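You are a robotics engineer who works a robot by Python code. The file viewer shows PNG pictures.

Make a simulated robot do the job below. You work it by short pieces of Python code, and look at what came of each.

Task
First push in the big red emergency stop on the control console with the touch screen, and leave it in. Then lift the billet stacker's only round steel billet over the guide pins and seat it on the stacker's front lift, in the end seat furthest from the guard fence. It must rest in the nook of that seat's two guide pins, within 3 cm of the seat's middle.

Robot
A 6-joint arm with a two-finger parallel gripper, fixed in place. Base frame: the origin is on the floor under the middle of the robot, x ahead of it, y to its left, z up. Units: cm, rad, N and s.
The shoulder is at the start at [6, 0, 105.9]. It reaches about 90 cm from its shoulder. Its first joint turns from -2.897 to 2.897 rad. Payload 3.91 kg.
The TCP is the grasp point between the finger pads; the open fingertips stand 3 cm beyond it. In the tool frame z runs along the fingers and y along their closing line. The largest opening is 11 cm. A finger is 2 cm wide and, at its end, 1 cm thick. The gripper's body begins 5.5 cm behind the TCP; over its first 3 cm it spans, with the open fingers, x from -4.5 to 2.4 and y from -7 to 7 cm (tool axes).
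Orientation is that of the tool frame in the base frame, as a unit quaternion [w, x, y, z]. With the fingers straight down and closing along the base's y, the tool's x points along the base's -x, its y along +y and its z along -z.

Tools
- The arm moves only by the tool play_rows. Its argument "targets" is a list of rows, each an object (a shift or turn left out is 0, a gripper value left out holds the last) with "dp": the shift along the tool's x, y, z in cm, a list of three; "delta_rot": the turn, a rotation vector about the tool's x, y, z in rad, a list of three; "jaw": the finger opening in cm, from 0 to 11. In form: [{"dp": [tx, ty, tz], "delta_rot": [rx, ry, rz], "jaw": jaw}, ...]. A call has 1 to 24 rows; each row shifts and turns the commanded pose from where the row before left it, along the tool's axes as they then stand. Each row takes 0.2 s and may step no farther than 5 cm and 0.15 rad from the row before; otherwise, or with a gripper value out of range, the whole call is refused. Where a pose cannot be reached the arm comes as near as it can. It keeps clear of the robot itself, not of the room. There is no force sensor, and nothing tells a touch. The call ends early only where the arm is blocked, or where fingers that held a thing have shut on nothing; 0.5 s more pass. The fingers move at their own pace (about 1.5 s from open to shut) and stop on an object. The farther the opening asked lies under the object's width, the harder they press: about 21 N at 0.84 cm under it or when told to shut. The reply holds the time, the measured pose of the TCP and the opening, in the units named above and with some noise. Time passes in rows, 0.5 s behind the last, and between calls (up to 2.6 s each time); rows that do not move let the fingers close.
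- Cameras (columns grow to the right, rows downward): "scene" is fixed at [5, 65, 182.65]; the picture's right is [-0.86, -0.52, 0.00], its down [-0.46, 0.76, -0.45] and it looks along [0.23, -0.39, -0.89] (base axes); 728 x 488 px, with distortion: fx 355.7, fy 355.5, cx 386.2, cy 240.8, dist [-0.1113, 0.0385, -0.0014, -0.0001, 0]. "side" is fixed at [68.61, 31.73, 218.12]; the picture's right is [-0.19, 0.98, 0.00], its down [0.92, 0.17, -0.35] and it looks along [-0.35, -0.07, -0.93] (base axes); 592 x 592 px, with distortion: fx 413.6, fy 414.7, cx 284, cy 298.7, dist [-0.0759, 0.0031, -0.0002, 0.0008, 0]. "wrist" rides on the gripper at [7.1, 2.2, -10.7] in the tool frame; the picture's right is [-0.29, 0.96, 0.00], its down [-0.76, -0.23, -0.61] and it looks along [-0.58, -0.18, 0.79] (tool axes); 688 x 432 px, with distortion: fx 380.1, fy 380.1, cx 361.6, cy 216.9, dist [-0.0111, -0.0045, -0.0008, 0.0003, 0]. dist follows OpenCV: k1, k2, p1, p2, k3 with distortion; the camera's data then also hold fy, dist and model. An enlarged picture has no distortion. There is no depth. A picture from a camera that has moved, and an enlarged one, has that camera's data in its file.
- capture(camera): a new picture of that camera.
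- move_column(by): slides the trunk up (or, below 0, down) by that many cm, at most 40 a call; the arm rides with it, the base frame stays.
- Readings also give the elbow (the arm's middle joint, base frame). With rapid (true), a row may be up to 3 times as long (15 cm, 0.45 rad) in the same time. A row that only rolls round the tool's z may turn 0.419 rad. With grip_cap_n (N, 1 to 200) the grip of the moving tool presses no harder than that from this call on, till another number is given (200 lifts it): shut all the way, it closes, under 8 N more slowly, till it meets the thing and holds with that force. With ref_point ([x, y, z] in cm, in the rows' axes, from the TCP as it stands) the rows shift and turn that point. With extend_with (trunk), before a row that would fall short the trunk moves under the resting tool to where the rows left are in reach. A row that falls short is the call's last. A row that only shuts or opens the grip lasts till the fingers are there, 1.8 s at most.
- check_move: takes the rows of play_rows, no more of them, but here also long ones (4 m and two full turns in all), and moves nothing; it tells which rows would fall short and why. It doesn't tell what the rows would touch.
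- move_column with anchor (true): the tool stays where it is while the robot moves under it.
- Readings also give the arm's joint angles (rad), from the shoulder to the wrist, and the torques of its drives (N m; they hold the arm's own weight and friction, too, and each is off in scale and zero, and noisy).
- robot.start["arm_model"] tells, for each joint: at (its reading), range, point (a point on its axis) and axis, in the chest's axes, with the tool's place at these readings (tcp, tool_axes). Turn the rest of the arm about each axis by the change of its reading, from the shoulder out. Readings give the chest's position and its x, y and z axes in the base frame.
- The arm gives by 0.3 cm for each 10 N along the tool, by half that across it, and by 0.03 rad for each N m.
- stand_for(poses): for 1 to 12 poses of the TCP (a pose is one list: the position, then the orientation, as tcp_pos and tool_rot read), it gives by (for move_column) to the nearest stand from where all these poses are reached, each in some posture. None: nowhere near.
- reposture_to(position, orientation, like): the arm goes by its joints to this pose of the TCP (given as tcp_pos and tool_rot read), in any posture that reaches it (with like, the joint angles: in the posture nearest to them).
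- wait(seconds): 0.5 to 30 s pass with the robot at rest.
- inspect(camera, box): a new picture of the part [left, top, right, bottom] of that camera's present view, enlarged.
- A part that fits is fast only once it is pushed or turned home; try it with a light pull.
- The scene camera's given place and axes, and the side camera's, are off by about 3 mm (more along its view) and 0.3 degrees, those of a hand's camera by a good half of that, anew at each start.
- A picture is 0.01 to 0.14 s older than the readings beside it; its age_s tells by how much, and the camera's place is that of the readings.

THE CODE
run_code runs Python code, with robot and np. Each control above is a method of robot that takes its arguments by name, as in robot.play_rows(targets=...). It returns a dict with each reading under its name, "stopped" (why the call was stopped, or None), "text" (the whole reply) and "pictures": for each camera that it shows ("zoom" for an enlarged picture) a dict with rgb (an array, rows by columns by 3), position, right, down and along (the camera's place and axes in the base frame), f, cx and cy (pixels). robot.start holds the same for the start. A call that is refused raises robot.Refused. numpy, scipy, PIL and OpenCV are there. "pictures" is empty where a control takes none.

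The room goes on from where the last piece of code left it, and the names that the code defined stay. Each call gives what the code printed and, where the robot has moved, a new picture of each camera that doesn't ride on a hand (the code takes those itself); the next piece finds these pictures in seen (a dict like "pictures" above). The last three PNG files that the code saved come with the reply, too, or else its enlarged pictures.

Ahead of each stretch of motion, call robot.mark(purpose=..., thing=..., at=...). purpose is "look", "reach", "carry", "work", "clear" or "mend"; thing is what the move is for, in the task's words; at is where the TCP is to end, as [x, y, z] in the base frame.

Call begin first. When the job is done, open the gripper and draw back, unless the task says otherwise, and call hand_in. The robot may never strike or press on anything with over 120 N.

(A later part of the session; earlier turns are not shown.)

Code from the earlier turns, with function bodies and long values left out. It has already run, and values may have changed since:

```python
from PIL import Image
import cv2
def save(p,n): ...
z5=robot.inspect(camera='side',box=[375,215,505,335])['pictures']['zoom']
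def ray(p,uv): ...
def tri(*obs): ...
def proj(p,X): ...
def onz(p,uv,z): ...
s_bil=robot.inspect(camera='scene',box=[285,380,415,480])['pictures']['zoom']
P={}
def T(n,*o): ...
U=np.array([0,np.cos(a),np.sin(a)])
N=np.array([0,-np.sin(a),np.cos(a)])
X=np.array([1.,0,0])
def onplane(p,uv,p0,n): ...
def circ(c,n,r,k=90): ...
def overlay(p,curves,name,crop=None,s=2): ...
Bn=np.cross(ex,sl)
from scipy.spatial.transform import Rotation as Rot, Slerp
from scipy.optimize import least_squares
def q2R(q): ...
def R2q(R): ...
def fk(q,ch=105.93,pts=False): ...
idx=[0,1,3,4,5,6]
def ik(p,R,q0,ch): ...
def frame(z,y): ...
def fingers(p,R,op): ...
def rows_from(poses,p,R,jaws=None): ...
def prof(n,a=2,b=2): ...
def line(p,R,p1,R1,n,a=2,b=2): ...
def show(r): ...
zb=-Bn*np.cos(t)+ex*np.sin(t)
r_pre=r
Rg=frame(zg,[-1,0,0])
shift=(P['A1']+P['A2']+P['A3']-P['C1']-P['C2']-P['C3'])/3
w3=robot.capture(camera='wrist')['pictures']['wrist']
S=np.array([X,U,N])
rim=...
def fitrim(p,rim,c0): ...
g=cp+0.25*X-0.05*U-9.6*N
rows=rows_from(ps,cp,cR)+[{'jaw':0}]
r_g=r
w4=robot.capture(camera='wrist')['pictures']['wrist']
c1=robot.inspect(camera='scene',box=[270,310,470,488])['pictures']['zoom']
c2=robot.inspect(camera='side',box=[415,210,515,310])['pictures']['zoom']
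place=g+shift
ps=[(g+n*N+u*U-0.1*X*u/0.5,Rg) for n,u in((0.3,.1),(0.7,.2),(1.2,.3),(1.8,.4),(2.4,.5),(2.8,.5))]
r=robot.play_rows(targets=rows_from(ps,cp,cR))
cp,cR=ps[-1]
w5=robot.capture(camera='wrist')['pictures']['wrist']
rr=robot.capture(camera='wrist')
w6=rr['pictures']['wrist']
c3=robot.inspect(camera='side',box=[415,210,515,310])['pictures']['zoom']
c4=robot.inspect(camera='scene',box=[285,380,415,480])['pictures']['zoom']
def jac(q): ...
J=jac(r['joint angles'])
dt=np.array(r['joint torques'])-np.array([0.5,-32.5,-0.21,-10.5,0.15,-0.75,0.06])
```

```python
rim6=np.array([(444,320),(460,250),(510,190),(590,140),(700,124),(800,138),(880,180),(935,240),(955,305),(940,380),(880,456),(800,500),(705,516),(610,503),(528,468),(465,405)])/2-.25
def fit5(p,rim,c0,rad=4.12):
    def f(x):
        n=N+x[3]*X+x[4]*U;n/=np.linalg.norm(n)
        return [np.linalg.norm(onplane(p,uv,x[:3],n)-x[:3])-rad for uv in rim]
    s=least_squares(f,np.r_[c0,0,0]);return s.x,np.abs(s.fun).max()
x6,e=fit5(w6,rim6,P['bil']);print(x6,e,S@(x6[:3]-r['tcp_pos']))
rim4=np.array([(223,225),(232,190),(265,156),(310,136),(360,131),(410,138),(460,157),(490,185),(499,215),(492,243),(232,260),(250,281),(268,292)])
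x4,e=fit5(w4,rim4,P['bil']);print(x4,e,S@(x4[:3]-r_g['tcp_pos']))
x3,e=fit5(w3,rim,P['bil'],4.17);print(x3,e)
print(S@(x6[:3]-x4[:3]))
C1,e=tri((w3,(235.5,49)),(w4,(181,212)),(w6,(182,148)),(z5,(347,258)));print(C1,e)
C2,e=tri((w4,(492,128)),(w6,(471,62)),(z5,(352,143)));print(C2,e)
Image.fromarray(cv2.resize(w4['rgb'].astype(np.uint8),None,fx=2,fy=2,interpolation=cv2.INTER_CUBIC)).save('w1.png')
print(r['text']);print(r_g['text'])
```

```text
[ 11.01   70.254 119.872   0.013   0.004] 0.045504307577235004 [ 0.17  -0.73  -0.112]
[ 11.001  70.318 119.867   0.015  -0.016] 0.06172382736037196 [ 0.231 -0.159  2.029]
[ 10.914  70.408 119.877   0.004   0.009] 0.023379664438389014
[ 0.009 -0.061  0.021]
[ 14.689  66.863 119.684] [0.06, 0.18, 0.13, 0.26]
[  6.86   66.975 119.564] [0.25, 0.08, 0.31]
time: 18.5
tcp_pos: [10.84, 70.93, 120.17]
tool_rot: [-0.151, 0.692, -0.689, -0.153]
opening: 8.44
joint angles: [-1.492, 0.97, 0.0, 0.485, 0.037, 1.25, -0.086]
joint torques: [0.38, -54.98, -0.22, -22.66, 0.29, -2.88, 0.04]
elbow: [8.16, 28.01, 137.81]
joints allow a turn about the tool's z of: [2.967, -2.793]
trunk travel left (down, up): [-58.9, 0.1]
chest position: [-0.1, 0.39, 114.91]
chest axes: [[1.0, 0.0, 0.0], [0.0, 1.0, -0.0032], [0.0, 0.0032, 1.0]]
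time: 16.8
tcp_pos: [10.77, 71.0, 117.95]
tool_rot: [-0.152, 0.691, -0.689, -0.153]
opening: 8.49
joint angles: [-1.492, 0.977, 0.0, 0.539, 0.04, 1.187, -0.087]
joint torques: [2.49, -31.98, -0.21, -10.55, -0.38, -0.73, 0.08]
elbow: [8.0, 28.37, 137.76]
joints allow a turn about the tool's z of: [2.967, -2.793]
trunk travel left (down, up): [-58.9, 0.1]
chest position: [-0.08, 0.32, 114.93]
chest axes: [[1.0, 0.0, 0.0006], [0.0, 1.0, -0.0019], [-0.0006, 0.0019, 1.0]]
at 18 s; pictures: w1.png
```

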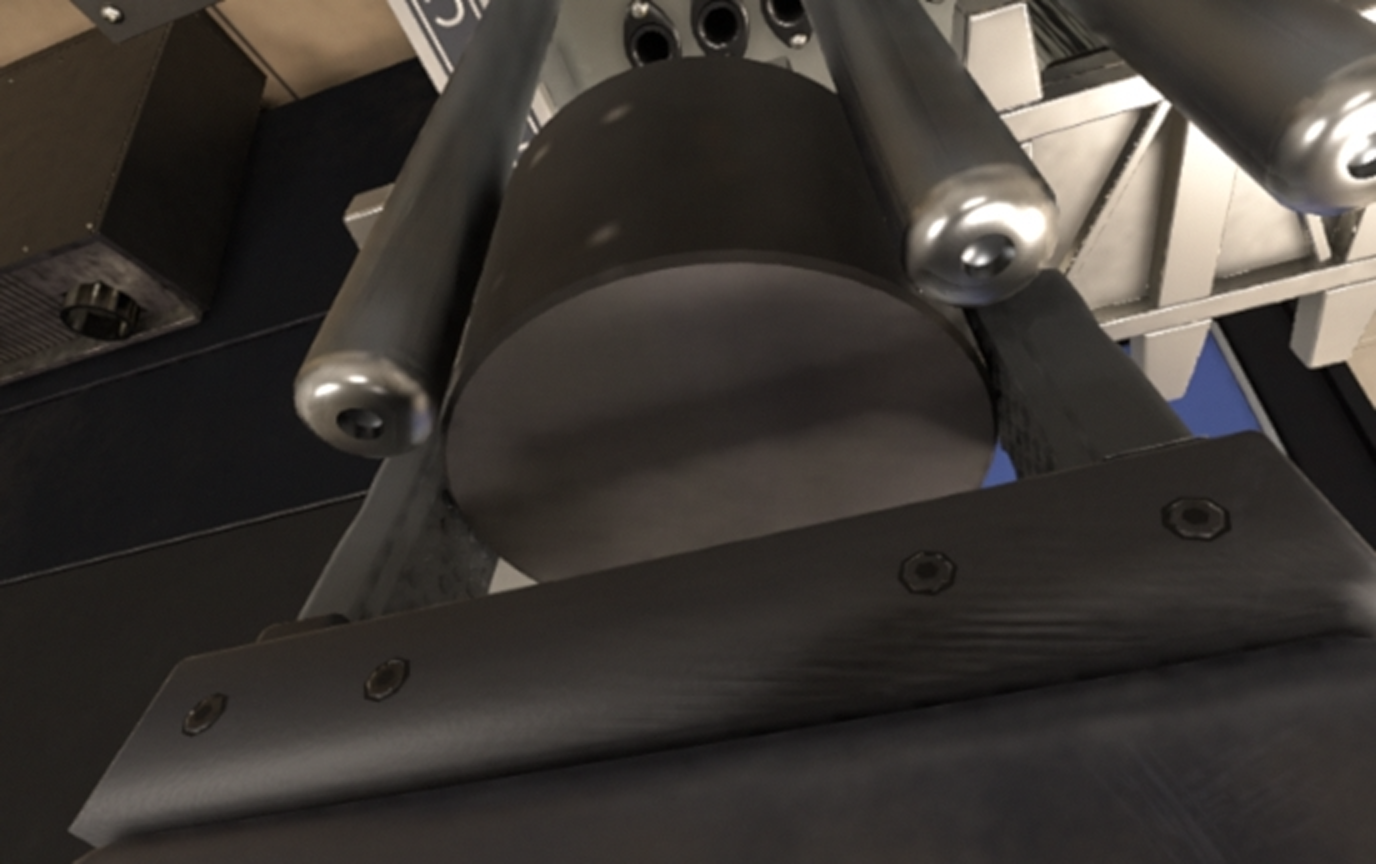

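```python
r_l=r
rw=robot.wait(seconds=0.5);print(rw['text'])
print('cmd',cp,S@(np.array(rw['tcp_pos'])-cp))
for x in(r_g,r_l,rw):
    p,R=fk(x['joint angles'],114.93);print(p,np.array(x['tcp_pos'])-p)
Jb=jac([0.093, 0.962, 0.0, 0.55, 0.75, 1.473, -0.047])
Jt=Jb[:3]+np.cross(Jb[3:].T,0.03*zb).T
d=np.array([-7.29, -17.86, -0.19, -1.49, 0.32, 0.55, 0.03])-[0.3, -32.7, -0.2, -10.3, 0.6, -0.2, 0.12]
print(d,Jt.T@(-Bn*36),Jt.T@(zb*36),np.linalg.lstsq(Jt.T,d,rcond=None)[:2])
```

```text
time: 19.0
tcp_pos: [10.84, 70.93, 120.2]
tool_rot: [-0.153, 0.691, -0.69, -0.153]
opening: 8.44
joint angles: [-1.492, 0.969, 0.0, 0.487, 0.037, 1.248, -0.087]
joint torques: [0.3, -55.19, -0.17, -23.63, 0.19, -3.01, 0.12]
elbow: [8.16, 28.01, 137.81]
trunk travel left (down, up): [-58.9, 0.1]
chest position: [-0.1, 0.38, 114.9]
chest axes: [[1.0, 0.0, 0.0], [0.0, 1.0, -0.0032], [0.0, 0.0032, 1.0]]
cmd [ 10.958  70.823 120.843] [-0.118 -0.065 -0.649]
[ 10.828  70.698 118.138] [-0.058  0.302 -0.188]
[ 10.854  70.503 120.375] [-0.014  0.427 -0.205]
[ 10.854  70.499 120.379] [-0.014  0.431 -0.179]
[-7.59 14.84  0.01  8.81 -0.28  0.75 -0.09] [-16.125  17.189   0.     10.325  -0.081   1.803   0.001] [-15.125  17.208   0.      8.762  -0.008   0.047   0.   ] (array([  1.1  ,  12.104, -22.667]), array([1.866]))
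at 19 s; pictures: scene, side
```

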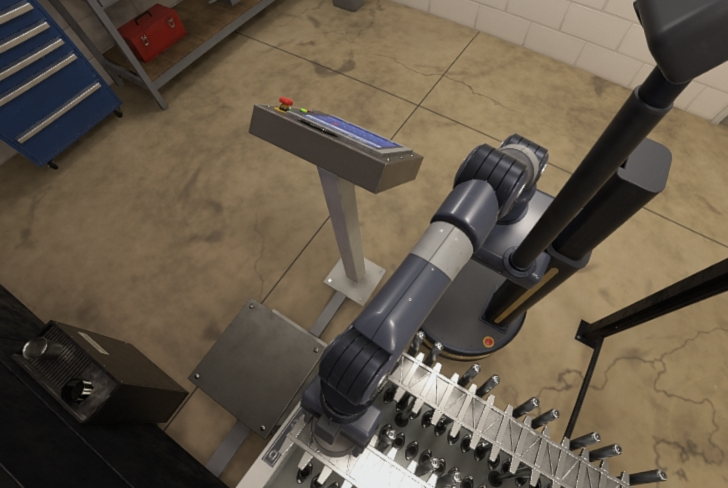

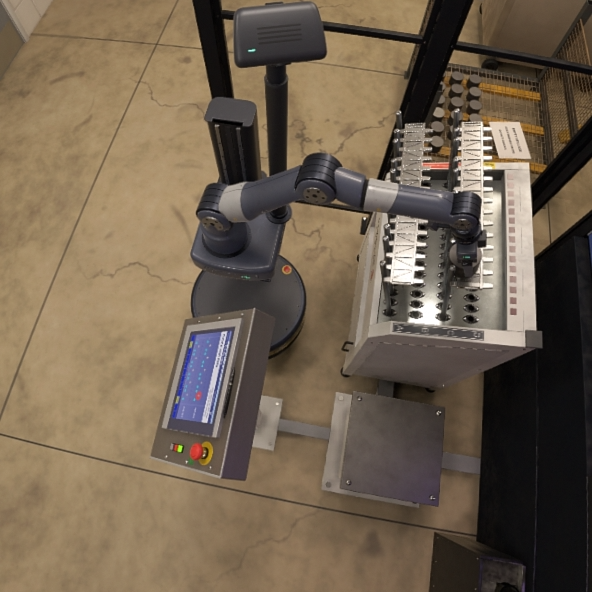

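```python
tgt=cp+0.55*N+0.3*U
robot.mark(purpose='mend',thing='round steel billet',at=tgt.tolist())
ps=line(cp,cR,tgt,Rg,4,1,1)
r=robot.play_rows(targets=rows_from(ps,cp,cR,[0]*4));show(r);cp,cR=ps[-1];print(S@(np.array(r['tcp_pos'])-rw['tcp_pos']))
w7=robot.capture(camera='wrist')['pictures']['wrist']
Image.fromarray(np.vstack([w6['rgb'],w7['rgb']]).astype(np.uint8)).save('w1.png')
```

```text
stopped None
time 20.0
tcp_pos [10.83, 70.99, 120.89]
tool_rot [-0.151, 0.691, -0.69, -0.153]
opening 8.45
joint angles [-1.492, 0.977, 0.0, 0.45, 0.037, 1.278, -0.086]
joint torques [0.63, -54.42, -0.2, -22.83, 0.0, -3.47, 0.12]
chest position [-0.11, 0.36, 114.91]
[-0.01   0.238  0.651]
at 20 s; pictures: scene, side, w1.png
```

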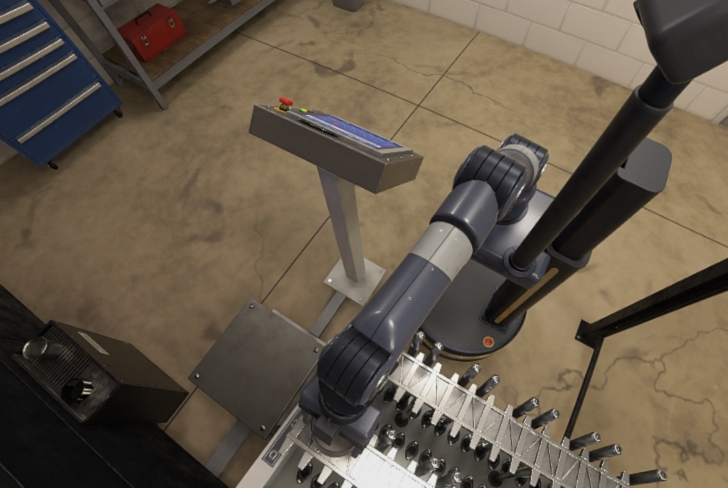

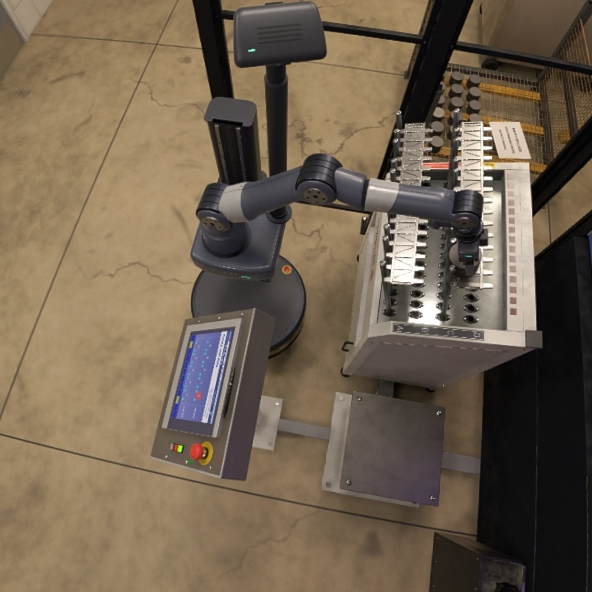

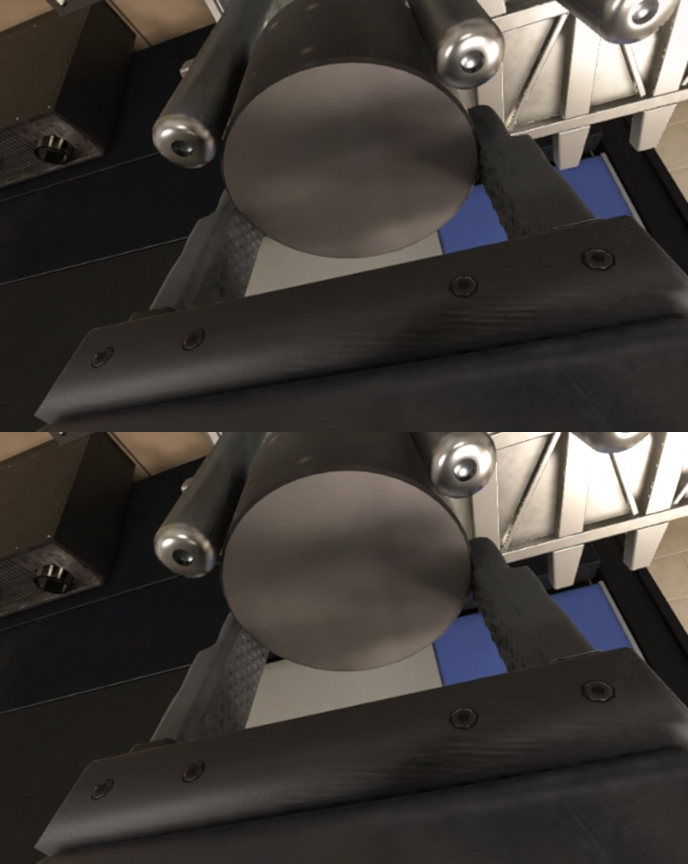

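```python
r=robot.play_rows(targets=[{'jaw':6.0}]);show(r)
if r['opening']>8.41:
    r=robot.play_rows(targets=[{'jaw':0}],grip_cap_n=60);print(r['text'])
c5=robot.inspect(camera='side',box=[415,210,515,310])['pictures']['zoom']
Image.fromarray(np.hstack([c2['rgb'],c5['rgb']]).astype(np.uint8)).save('b2.png')
w8=robot.capture(camera='wrist')['pictures']['wrist']
Image.fromarray(cv2.resize(w8['rgb'].astype(np.uint8),None,fx=2,fy=2,interpolation=cv2.INTER_CUBIC)).save('w1.png')
save(robot.inspect(camera='side',box=[405,135,505,200])['pictures']['zoom'],'b1.png')
```

```text
stopped None
time 20.4
tcp_pos [10.83, 70.99, 120.89]
tool_rot [-0.152, 0.692, -0.69, -0.152]
opening 8.46
joint angles [-1.492, 0.977, 0.0, 0.45, 0.037, 1.278, -0.084]
joint torques [0.73, -54.09, -0.24, -23.22, 0.1, -3.34, 0.1]
chest position [-0.11, 0.36, 114.91]
time: 20.8
tcp_pos: [10.83, 70.99, 120.89]
tool_rot: [-0.153, 0.691, -0.69, -0.152]
opening: 8.46
joint angles: [-1.492, 0.977, 0.0, 0.45, 0.037, 1.278, -0.084]
joint torques: [0.69, -54.08, -0.21, -23.16, 0.1, -3.3, 0.11]
elbow: [8.44, 28.49, 137.68]
joints allow a turn about the tool's z of: [2.967, -2.793]
trunk travel left (down, up): [-58.9, 0.1]
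chest position: [-0.11, 0.36, 114.91]
chest axes: [[1.0, 0.0, 0.0001], [0.0, 1.0, -0.003], [-0.0001, 0.003, 1.0]]
at 21 s; pictures: scene, side, b2.png, w1.png, b1.png
```

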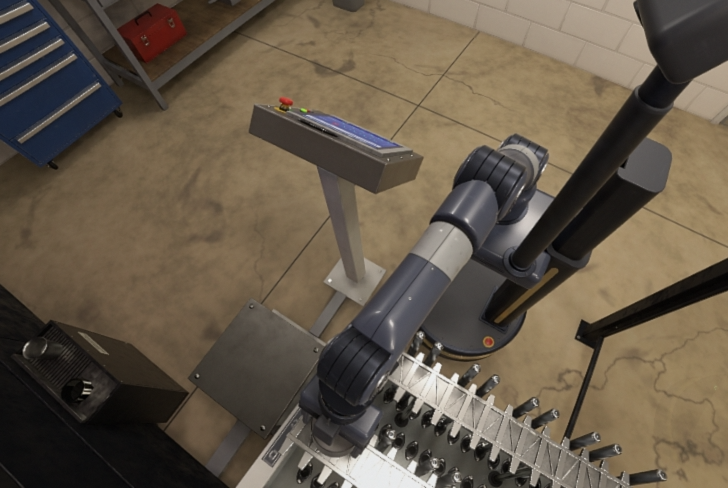

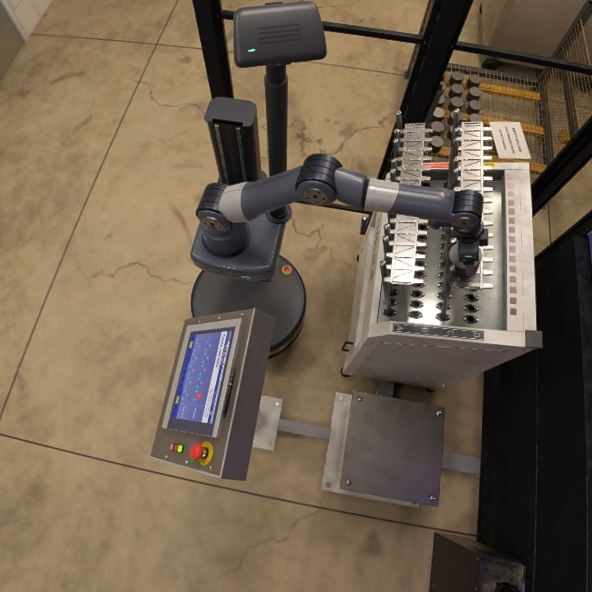

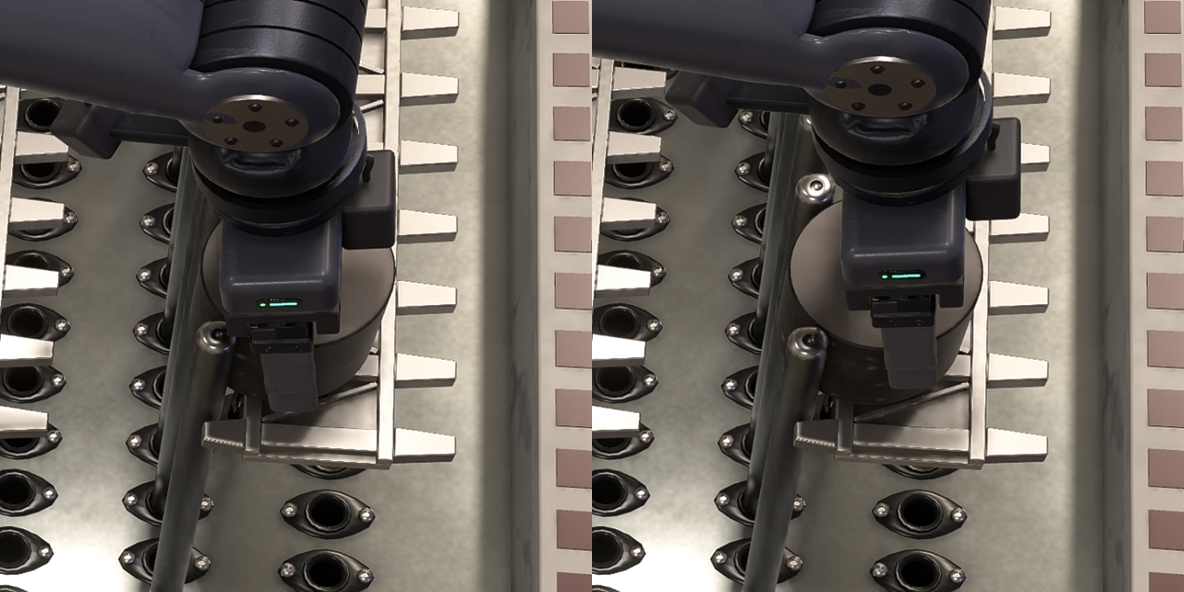

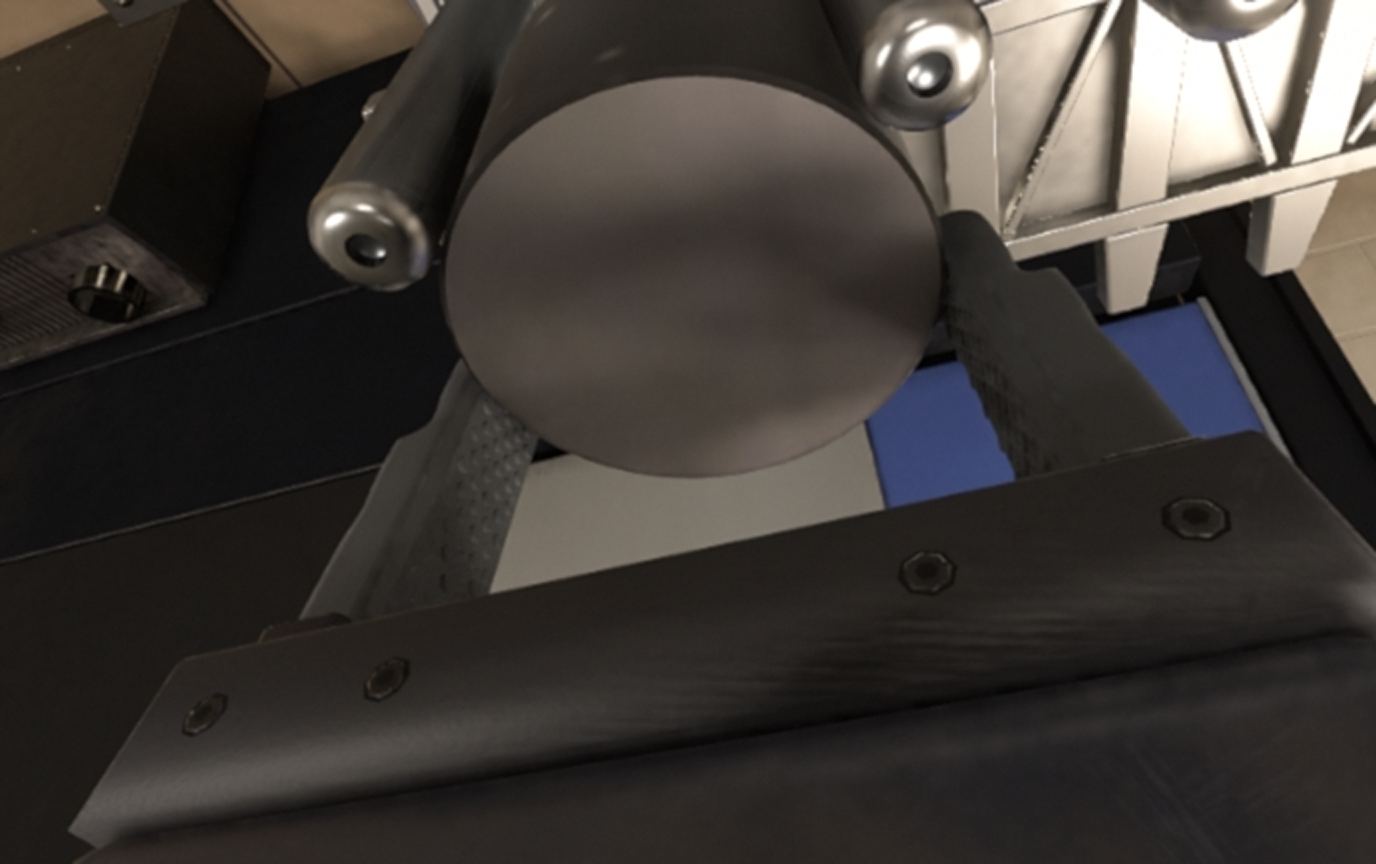

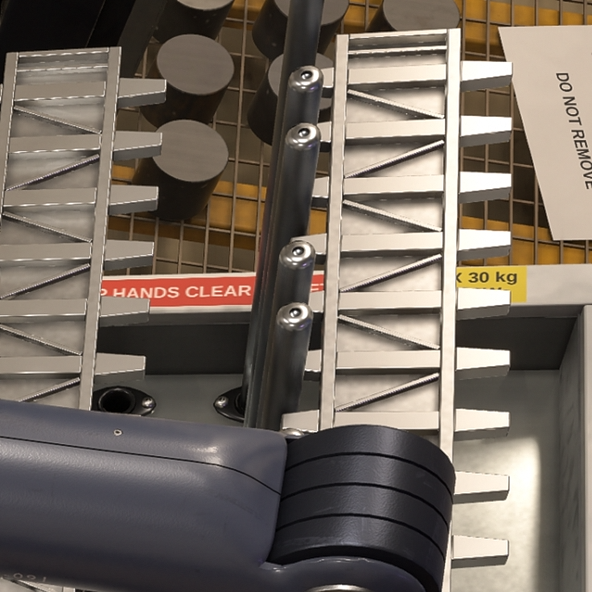

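```python
cp=cp+[-0.14,-0.08,0.02]
top=np.array([10.82,70.25,119.87]);O=top-6*N     # centre of the billet's foot, in the nook
sT=3.7
def Ra(al):
    a=np.radians(al);return frame(-N*np.cos(a)+U*np.sin(a),U*np.cos(a)+N*np.sin(a))
def pose(O,al,du,h,sT=sT):
    # billet leaned by al; du: shift of its centre along U; h: height of its lowest rim point over the lift
    a=np.radians(al);ax=N*np.cos(a)-U*np.sin(a)
    c=O+du*U+(h+4.25*np.sin(a)+3*np.cos(a))*N
    return c+(sT-3)*ax,Ra(al)
def pinclear(al,du,h,pin_u=-3.3):
    a=np.radians(al);ax=np.array([0,-np.sin(a),np.cos(a)]);c=np.array([0,du,h+4.25*np.sin(a)+3*np.cos(a)])
    pts=np.array([[3.96,pin_u,z] for z in np.linspace(-2,6.2,60)])-c
    s=pts@ax;rad=np.linalg.norm(pts-np.outer(s,ax),axis=1)
    return np.min(np.hypot(np.maximum(abs(s)-3,0),np.maximum(rad-4.25,0)))-0.9
for al,du,h in[(0,.2,0),(5,.6,0),(10,.9,0),(15,1.2,0),(20,1.4,0),(25,1.6,0.1),(30,1.8,.3),(35,1.9,.6),(40,2.0,1.0),(40,2,4),(40,0,7),(40,-4,8)]:
    p,R=pose(O,al,du,h);q,e=ik(p-[0,.3,-.19],R,[-1.5,.8,0,.5,0,1,1.5],114.93)
    p2,R=pose(O+shift,al,du,h);q2,e2=ik(p2-[0,.3,-.19],R,[-1.5,.5,0,1.5,0,.5,1.5],114.93)
    print(al,du,h,round(pinclear(al,du,h),2),q,round(e,2),q2,round(e2,2))
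g2p,_=pose(O,0,0.2,0)
hi_p=top+5.5*N-0.1*U
up=line(cp,cR,hi_p,cR,3,1,1)
def rollpose(f):
    al=10-6*f;a=np.radians(al);R=frame(-N*np.cos(a)+U*np.sin(a),[-1,0,0]);return R
rv=Rot.from_matrix(rollpose(1).T@Ra(4)).as_rotvec();print(rv)
roll=[(hi_p,rollpose(f)@Rot.from_rotvec(rv*f).as_matrix()) for f in prof(12,1,1)]
down=line(hi_p,Ra(4),g2p,Ra(0),6,1,2)
ps=up+roll+down;rows=[{'jaw':11}]+rows_from(ps,cp,cR)
print(max(np.linalg.norm(x.get('delta_rot',0)) for x in rows),robot.check_move(targets=rows)['text'])
q=r['joint angles']
for p,R in ps[::2]:
    q,e=ik(p-[0,.3,-.19],R,q,114.93);print(S@(p-top),q,round(e,2))
```

```text
0 0.2 0 0.14 [-1.497  1.175  0.     0.131  0.019  1.573  1.5  ] 0.0 [-1.473  0.581  0.     1.331  0.031  0.968  1.459] 0.0
5 0.6 0 0.24 [-1.496  1.073  0.     0.333  0.026  1.387  1.495] 0.0 [-1.47   0.546  0.     1.389  0.046  0.858  1.446] 0.0
10 0.9 0 0.29 [-1.494  0.997  0.     0.484  0.035  1.224  1.489] 0.0 [-1.467  0.514  0.     1.449  0.065  0.744  1.428] 0.0
15 1.2 0 0.36 [-1.492  0.938  0.     0.607  0.045  1.073  1.481] 0.0 [-1.463  0.486  0.     1.507  0.092  0.628  1.403] 0.0
20 1.4 0 0.37 [-1.49   0.888  0.     0.718  0.058  0.926  1.47 ] 0.0 [-1.46   0.461  0.     1.567  0.131  0.508  1.365] 0.0
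25 1.6 0.1 0.42 [-1.488  0.846  0.     0.814  0.075  0.785  1.454] 0.0 [-1.456  0.44   0.     1.624  0.196  0.388  1.301] 0.0
30 1.8 0.3 0.48 [-1.486  0.812  0.     0.899  0.099  0.648  1.432] 0.0 [-1.452  0.423  0.     1.677  0.318  0.271  1.18 ] 0.0
35 1.9 0.6 0.49 [-1.484  0.781  0.     0.98   0.135  0.513  1.397] 0.0 [-1.448  0.409  0.     1.73   0.619  0.162  0.879] 0.0
40 2.0 1.0 0.55 [-1.483  0.756  0.     1.051  0.195  0.382  1.339] 0.0 [-1.444  0.4    0.     1.778  1.515  0.104 -0.016] 0.0
40 2 4 1.94 [-1.481  0.71   0.     1.039  0.173  0.439  1.363] 0.0 [-1.442  0.33   0.     1.767  0.881  0.137  0.621] 0.0
40 0 7 2.27 [-1.477  0.617  0.     1.116  0.176  0.456  1.358] 0.0 [-1.431  0.225  0.     1.814  0.666  0.185  0.833] 0.0
40 -4 8 2.07 [-1.468  0.507  0.     1.285  0.217  0.399  1.311] 0.0 [-1.412  0.12   0.     1.933  0.777  0.186  0.711] 0.0
[ 0.    -0.     1.571]
0.143116108615608 every row is in reach
[-0.001  0.751  2.41 ] [-1.493  0.955  0.     0.447  0.034  1.303 -0.08 ] 0.0
[ 0.  -0.1  5.5] [-1.49   0.892  0.     0.478  0.035  1.335 -0.081] 0.0
[ 0.  -0.1  5.5] [-1.491  0.905  0.     0.451  0.034  1.363  0.134] 0.0
[ 0.  -0.1  5.5] [-1.491  0.923  0.     0.414  0.032  1.401  0.421] 0.0
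[ 0.  -0.1  5.5] [-1.492  0.943  0.     0.374  0.03   1.441  0.708] 0.0
[ 0.  -0.1  5.5] [-1.492  0.964  0.     0.331  0.028  1.482  0.995] 0.0
[ 0.  -0.1  5.5] [-1.493  0.987  0.     0.284  0.027  1.524  1.282] 0.0
[ 0.  -0.1  5.5] [-1.493  1.005  0.     0.246  0.025  1.558  1.497] 0.0
[ 0.  -0.   2.9] [-1.494  1.053  0.     0.226  0.023  1.554  1.498] 0.0
[ 0.     0.133 -0.567] [-1.496  1.13   0.     0.173  0.02   1.561  1.499] 0.0
[ 0.   0.2 -2.3] [-1.497  1.175  0.     0.131  0.019  1.573  1.5  ] 0.0
at 21 s; pictures: scene, side
```

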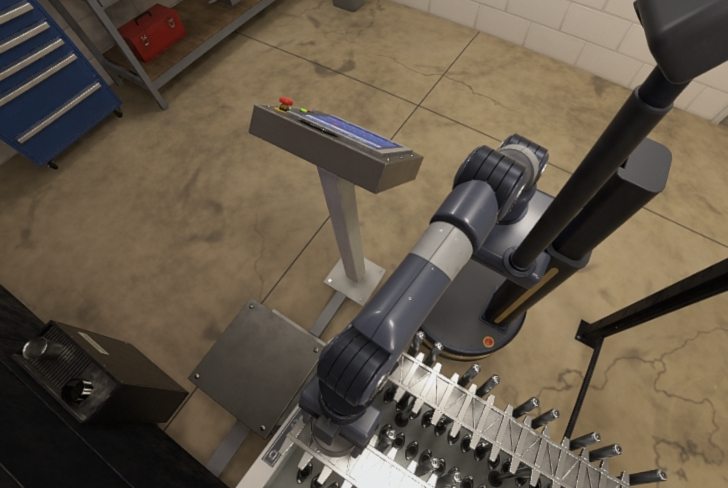

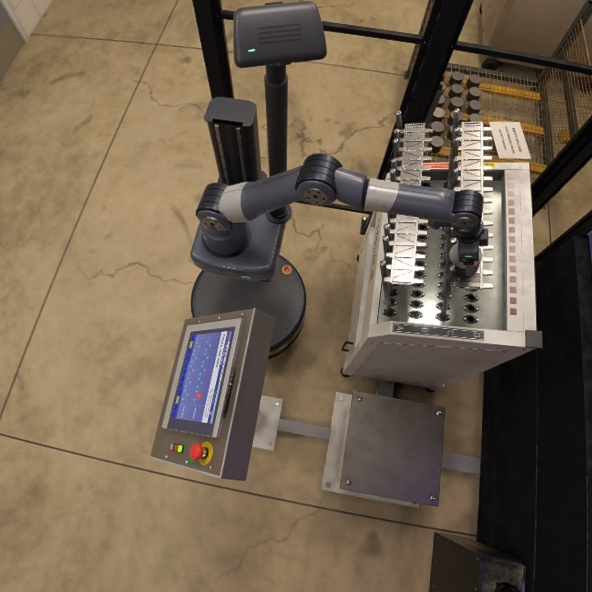

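```python
robot.mark(purpose='mend',thing='round steel billet',at=g2p.tolist())
r=robot.play_rows(targets=rows,grip_cap_n=200);show(r);cp,cR=ps[-1];print(cp,S@(np.array(r['tcp_pos'])-cp));r_o=r
w9=robot.capture(camera='wrist')['pictures']['wrist']
Image.fromarray(cv2.resize(w9['rgb'].astype(np.uint8),None,fx=2,fy=2,interpolation=cv2.INTER_CUBIC)).save('w1.png')
c6=robot.inspect(camera='side',box=[415,210,515,310])['pictures']['zoom'];save(c6,'b2.png')
c7=robot.inspect(camera='scene',box=[285,380,415,480])['pictures']['zoom'];save(c7,'b1.png')
```

```text
stopped None
time 26.4
tcp_pos [11.07, 71.17, 117.54]
tool_rot [0.0, 0.002, 0.991, 0.134]
opening 11.02
joint angles [-1.496, 1.164, 0.0, 0.157, 0.021, 1.55, 1.499]
joint torques [0.13, -36.69, -0.15, -10.17, 0.08, -0.56, 0.1]
chest position [0.07, 0.35, 114.89]
[ 10.82   71.042 117.702] [ 0.25   0.081 -0.189]
at 26 s; pictures: scene, side, w1.png, b2.png, b1.png
```

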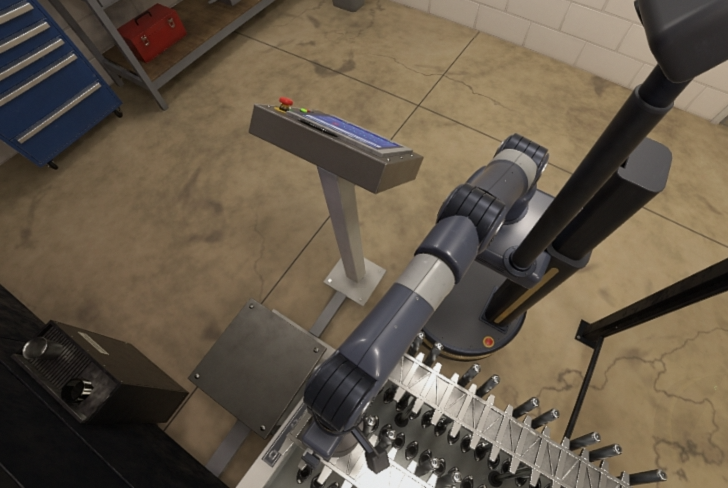

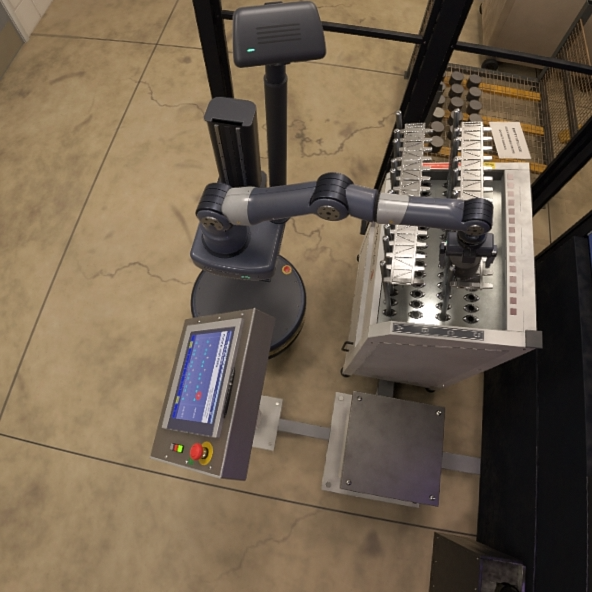

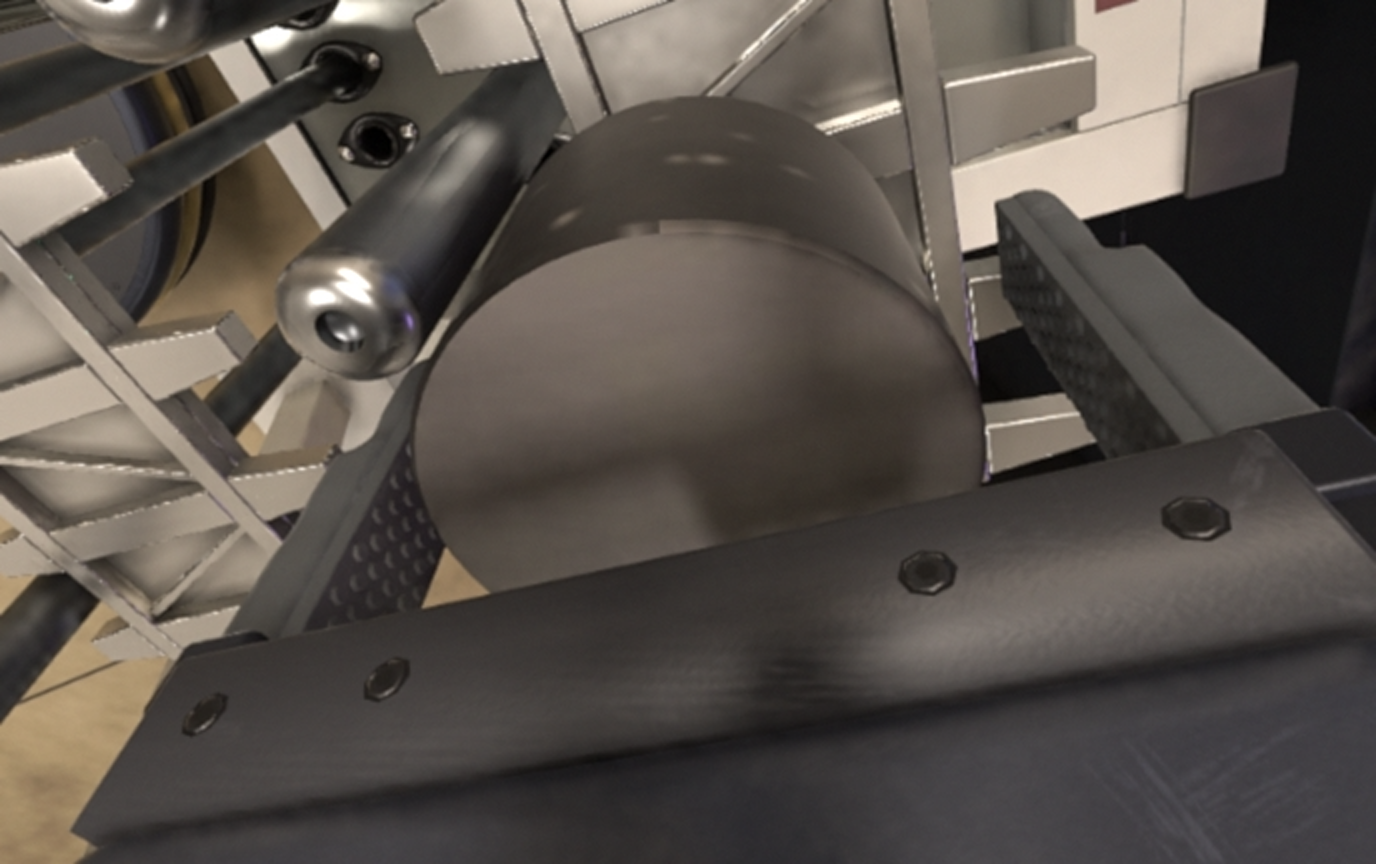

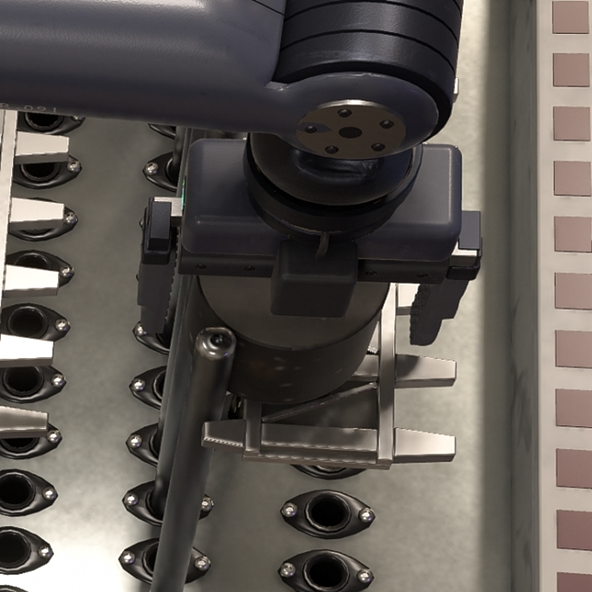

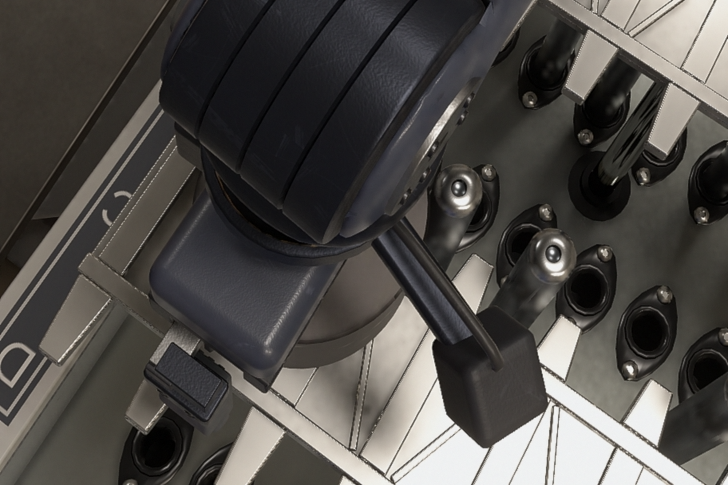

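```python
rim9=np.array([(415,440),(424,380),(460,322),(520,275),(590,245),(660,234),(740,235),(820,254),(890,291),(945,343),(977,400),(981,460),(425,505),(450,550),(488,588)])/2-.25
x9,e=fit5(w9,rim9,top);print(x9,e,S@(x9[:3]-r['tcp_pos']))
x9b,e=fit5(w9,rim9,top,4.1);print(x9b,e,S@(x9b[:3]-r['tcp_pos']))
print(tri((w4,(492,128)),(w6,(471,62)),(w9,(169.5,165))))
for n,uv in dict(railA_out=(520,5),railA_in=(567,5),railD_in=(893,5),railD_out=(925,5),toothA=(440,72),toothD=(1092,55)).items():
    print(n,S@(onplane(w9,np.array(uv)/2,O,N)-O))
```

```text
[ 10.967  69.968 119.685   0.021  -0.007] 0.03373826140159064 [-0.103 -0.602  2.384]
[ 10.932  69.969 119.727   0.021  -0.007] 0.033574485847599256 [-0.138 -0.59   2.425]
(array([  6.911,  66.922, 119.444]), [0.13, 0.11, 0.15])
railA_out [-6.069 -1.544  0.   ]
railA_in [-5.838 -0.799  0.   ]
railD_in [-4.253  4.376 -0.   ]
railD_out [-4.099  4.885 -0.   ]
toothA [-5.545 -3.334 -0.   ]
toothD [-2.502  7.543 -0.   ]
at 26 s; pictures: none, as the robot has not moved
```

```python
cp=np.array(r['tcp_pos'])
gp=cp-0.15*X-0.2*U
sT=3.6
O=gp-0.2*U-sT*N;print(O,top-6*N)
robot.mark(purpose='mend',thing='round steel billet',at=gp.tolist())
r=robot.play_rows(targets=rows_from([(gp,cR)],cp,cR,[0])+[{'jaw':0}]);show(r);cp=gp;r_g2=r
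wa=robot.capture(camera='wrist')['pictures']['wrist']
if 8.3<r['opening']<8.6:
    seq=[(0.5,.3,.2),(2,.45,.35),(4,.65,.45),(6.5,.85,.5),(9,1.0,.5),(12,1.2,.5),(15,1.35,.55),(18,1.5,.6),(20,1.6,.65)]
    ps=[pose(O,*s,sT) for s in seq]
    robot.mark(purpose='carry',thing='round steel billet',at=(gp+shift).tolist())
    r=robot.play_rows(targets=rows_from(ps,cp,cR));show(r);cp,cR=ps[-1];print('sag',S@(np.array(r['tcp_pos'])-cp),Rot.from_matrix(q2R(r['tool_rot'])@cR.T).as_rotvec())
    wb=robot.capture(camera='wrist')['pictures']['wrist']
    Image.fromarray(np.vstack([wa['rgb'],wb['rgb']]).astype(np.uint8)).save('w1.png')
    c8=robot.inspect(camera='side',box=[415,210,515,310])['pictures']['zoom'];save(c8,'b2.png')
```

```text
[ 10.92   71.722 113.96 ] [ 10.82   71.813 114.077]
stopped None
time 27.5
tcp_pos [10.78, 70.87, 117.49]
tool_rot [0.001, 0.0, 0.992, 0.13]
opening 8.43
joint angles [-1.497, 1.157, 0.0, 0.176, 0.017, 1.546, 1.499]
joint torques [0.25, -38.5, -0.18, -9.95, -0.13, -2.76, 0.15]
chest position [-0.11, 0.25, 114.97]
stopped None
time 29.7
tcp_pos [10.73, 71.5, 118.69]
tool_rot [0.001, 0.0, 0.959, 0.285]
opening 8.45
joint angles [-1.492, 0.901, 0.0, 0.695, 0.049, 0.969, 1.477]
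joint torques [0.28, -50.05, -0.24, -23.63, 0.17, -4.6, 0.07]
chest position [0.0, 0.26, 115.07]
sag [-0.19  -0.377 -0.862] [-0.035 -0.002 -0.001]
at 30 s; pictures: scene, side, w1.png, b2.png
```

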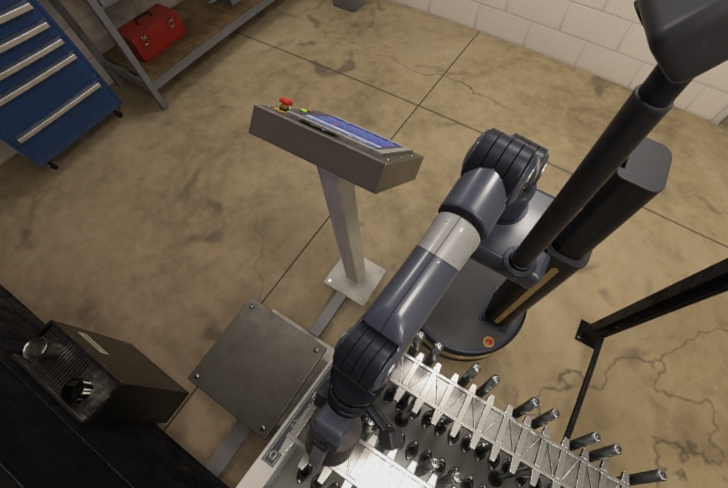

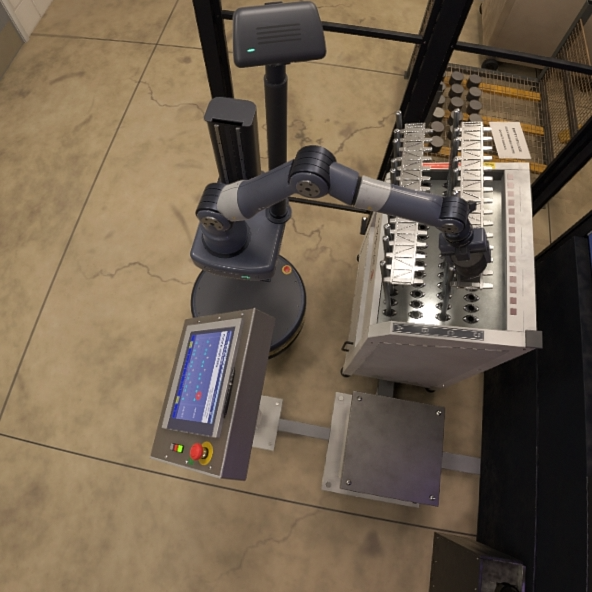

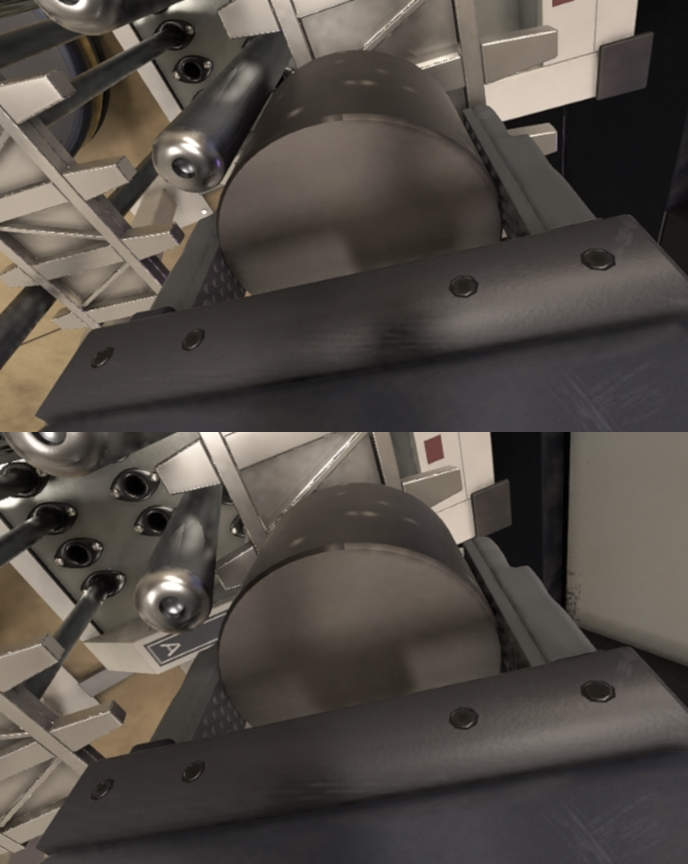

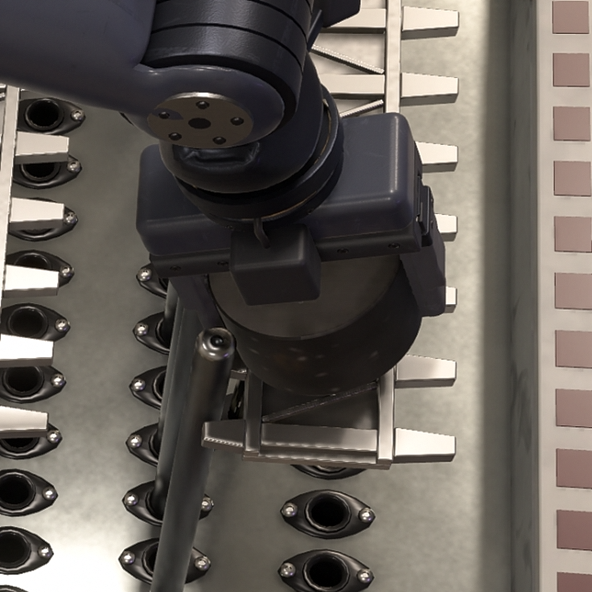

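```python
r_t=r
pf0,Rf0=fk(r_o['joint angles'],114.93);off=np.array(r_o['tcp_pos'])-pf0;print(off)
for x,c,Rc in((r_g2,gp,Ra(0)),(r_t,cp,cR)):
    pf,Rf=fk(x['joint angles'],114.93);print(S@(pf+off-c),Rot.from_matrix(Rf@Rc.T).as_rotvec())
print(Rot.from_matrix(Rf0@Ra(0).T).as_rotvec())
free=[(robot.start['joint angles'],robot.start['joint torques']),(r_pre['joint angles'],r_pre['joint torques']),
([0.122,0.97,0,0.473,0.75,1.55,-0.019],[0.16,-32.23,0,-10.69,0.63,-0.17,0.13]),([0.122,0.974,0,0.473,0.75,1.548,-0.021],[0.17,-33.23,0,-10.0,0.62,-0.18,0.13]),
([-1.492,0.894,0,0.414,0.035,1.396,-0.077],[0.6,-32.37,0,-10.44,0.15,-0.76,0.06]),(r_o['joint angles'],r_o['joint torques'])]
def gfeat(q):
    def Z(q):
        p,R,ps=fk(q,0,True);return np.array([ps[3][2],ps[5][2]-ps[3][2],p[2]-ps[5][2]])/100
    out=np.zeros((7,3))
    for i in idx:
        d=np.zeros(7);d[i]=1e-5;out[i]=(Z(np.array(q)+d)-Z(q))/1e-5
    return out
A_=np.vstack([gfeat(q)[[1,3,4,5]] for q,t in free]);b_=np.hstack([np.array(t)[[1,3,4,5]] for q,t in free])
gm=np.linalg.lstsq(A_,b_,rcond=None)[0];print(gm);print((A_@gm-b_).reshape(-1,4))
def load(x):
    q=x['joint angles'];d=np.array(x['joint torques'])-gfeat(q)@gm;J=jac(q)
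    print('dtau',d,'Fz by joint',d[[1,3,5]]/J[2,[1,3,5]],'Fy,Fz,Mx',np.linalg.lstsq(J[[1,2,3]][:,[1,3,5]].T,d[[1,3,5]],rcond=None)[0])
for x in(r_g,r_l,rw,r_g2,r_t):load(x)
Image.fromarray(cv2.resize(wb['rgb'].astype(np.uint8),None,fx=2,fy=2,interpolation=cv2.INTER_CUBIC)).save('w1.png')
```

```text
[ 0.194  0.373 -0.254]
[ 0.145 -0.066 -0.155] [ 0.    -0.002 -0.   ]
[ 0.064 -0.358 -0.89 ] [-0.034 -0.002 -0.001]
[ 0.008  0.001 -0.   ]
[80.185 30.459  5.452]
[[ 0.638  0.005 -0.059  0.068]
 [-0.01  -0.197  0.153  0.029]
 [-0.876  0.295  0.126  0.011]
 [ 0.049 -0.396  0.137  0.024]
 [ 0.543 -0.154 -0.113  0.286]
 [ 0.406 -0.271 -0.057  0.261]]
dtau [ 2.491  1.597 -0.21   0.195 -0.422 -0.255  0.08 ] Fz by joint [-2.252 -0.46   2.932] Fy,Fz,Mx [ 4.3   -1.48  -0.412]
dtau [  0.381 -21.532  -0.22  -11.915   0.251  -2.407   0.04 ] Fz by joint [30.45  28.101 27.758] Fy,Fz,Mx [-7.362 27.989  1.347]
dtau [  0.301 -21.759  -0.17  -12.884   0.151  -2.536   0.12 ] Fz by joint [30.773 30.372 29.183] Fy,Fz,Mx [-0.883 30.655  0.036]
dtau [ 0.251 -2.303 -0.18   0.502 -0.149 -2.47   0.15 ] Fz by joint [ 3.253 -1.297 46.375] Fy,Fz,Mx [-45.192 -15.686  12.258]
dtau [  0.281 -17.857  -0.24  -12.811   0.124  -3.991   0.07 ] Fz by joint [25.026 28.66  35.747] Fy,Fz,Mx [ 7.031 25.495 -0.057]
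at 30 s; pictures: w1.png
```

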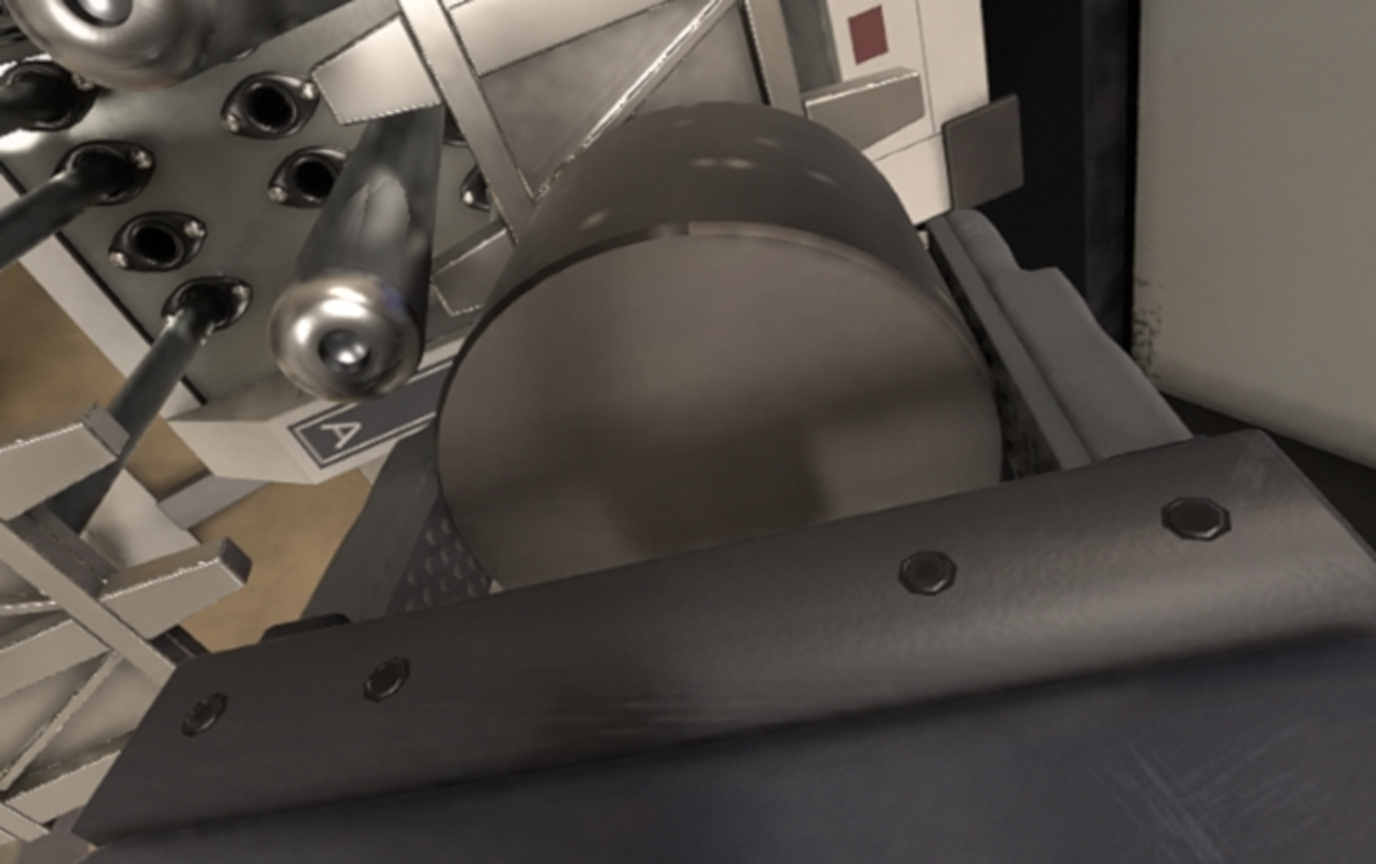

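```python
seq=[(21.5,1.7,.7),(24,1.85,.75),(27,2.0,.8),(30,2.15,.9),(33,2.25,1.1),(35,2.3,1.5),(35,2.3,1.9),(35,2.3,2.1)]
ps=[pose(O,*s,sT) for s in seq]
r=robot.play_rows(targets=rows_from(ps,cp,cR));show(r);cp,cR=ps[-1];print('sag',S@(np.array(r['tcp_pos'])-cp),Rot.from_matrix(q2R(r['tool_rot'])@cR.T).as_rotvec());load(r);r_t2=r
wc=robot.capture(camera='wrist')['pictures']['wrist']
Image.fromarray(np.vstack([wb['rgb'],wc['rgb']]).astype(np.uint8)).save('w1.png')
c9=robot.inspect(camera='side',box=[415,210,515,310])['pictures']['zoom'];save(c9,'b2.png')
```

```text
stopped None
time 32.2
tcp_pos [10.62, 71.63, 121.78]
tool_rot [-0.003, -0.002, 0.909, 0.417]
opening 8.45
joint angles [-1.485, 0.764, 0.0, 0.955, 0.129, 0.564, 1.403]
joint torques [-0.15, -58.17, -0.2, -29.19, 0.3, -5.99, 0.11]
chest position [0.03, 0.37, 115.08]
sag [-0.3   -0.007  0.087] [-0.014  0.004  0.006]
dtau [ -0.149 -28.894  -0.2   -18.354   0.223  -5.152   0.11 ] Fz by joint [40.509 37.976 33.502] Fy,Fz,Mx [-3.906 41.032 -0.654]
at 32 s; pictures: scene, side, w1.png, b2.png
```

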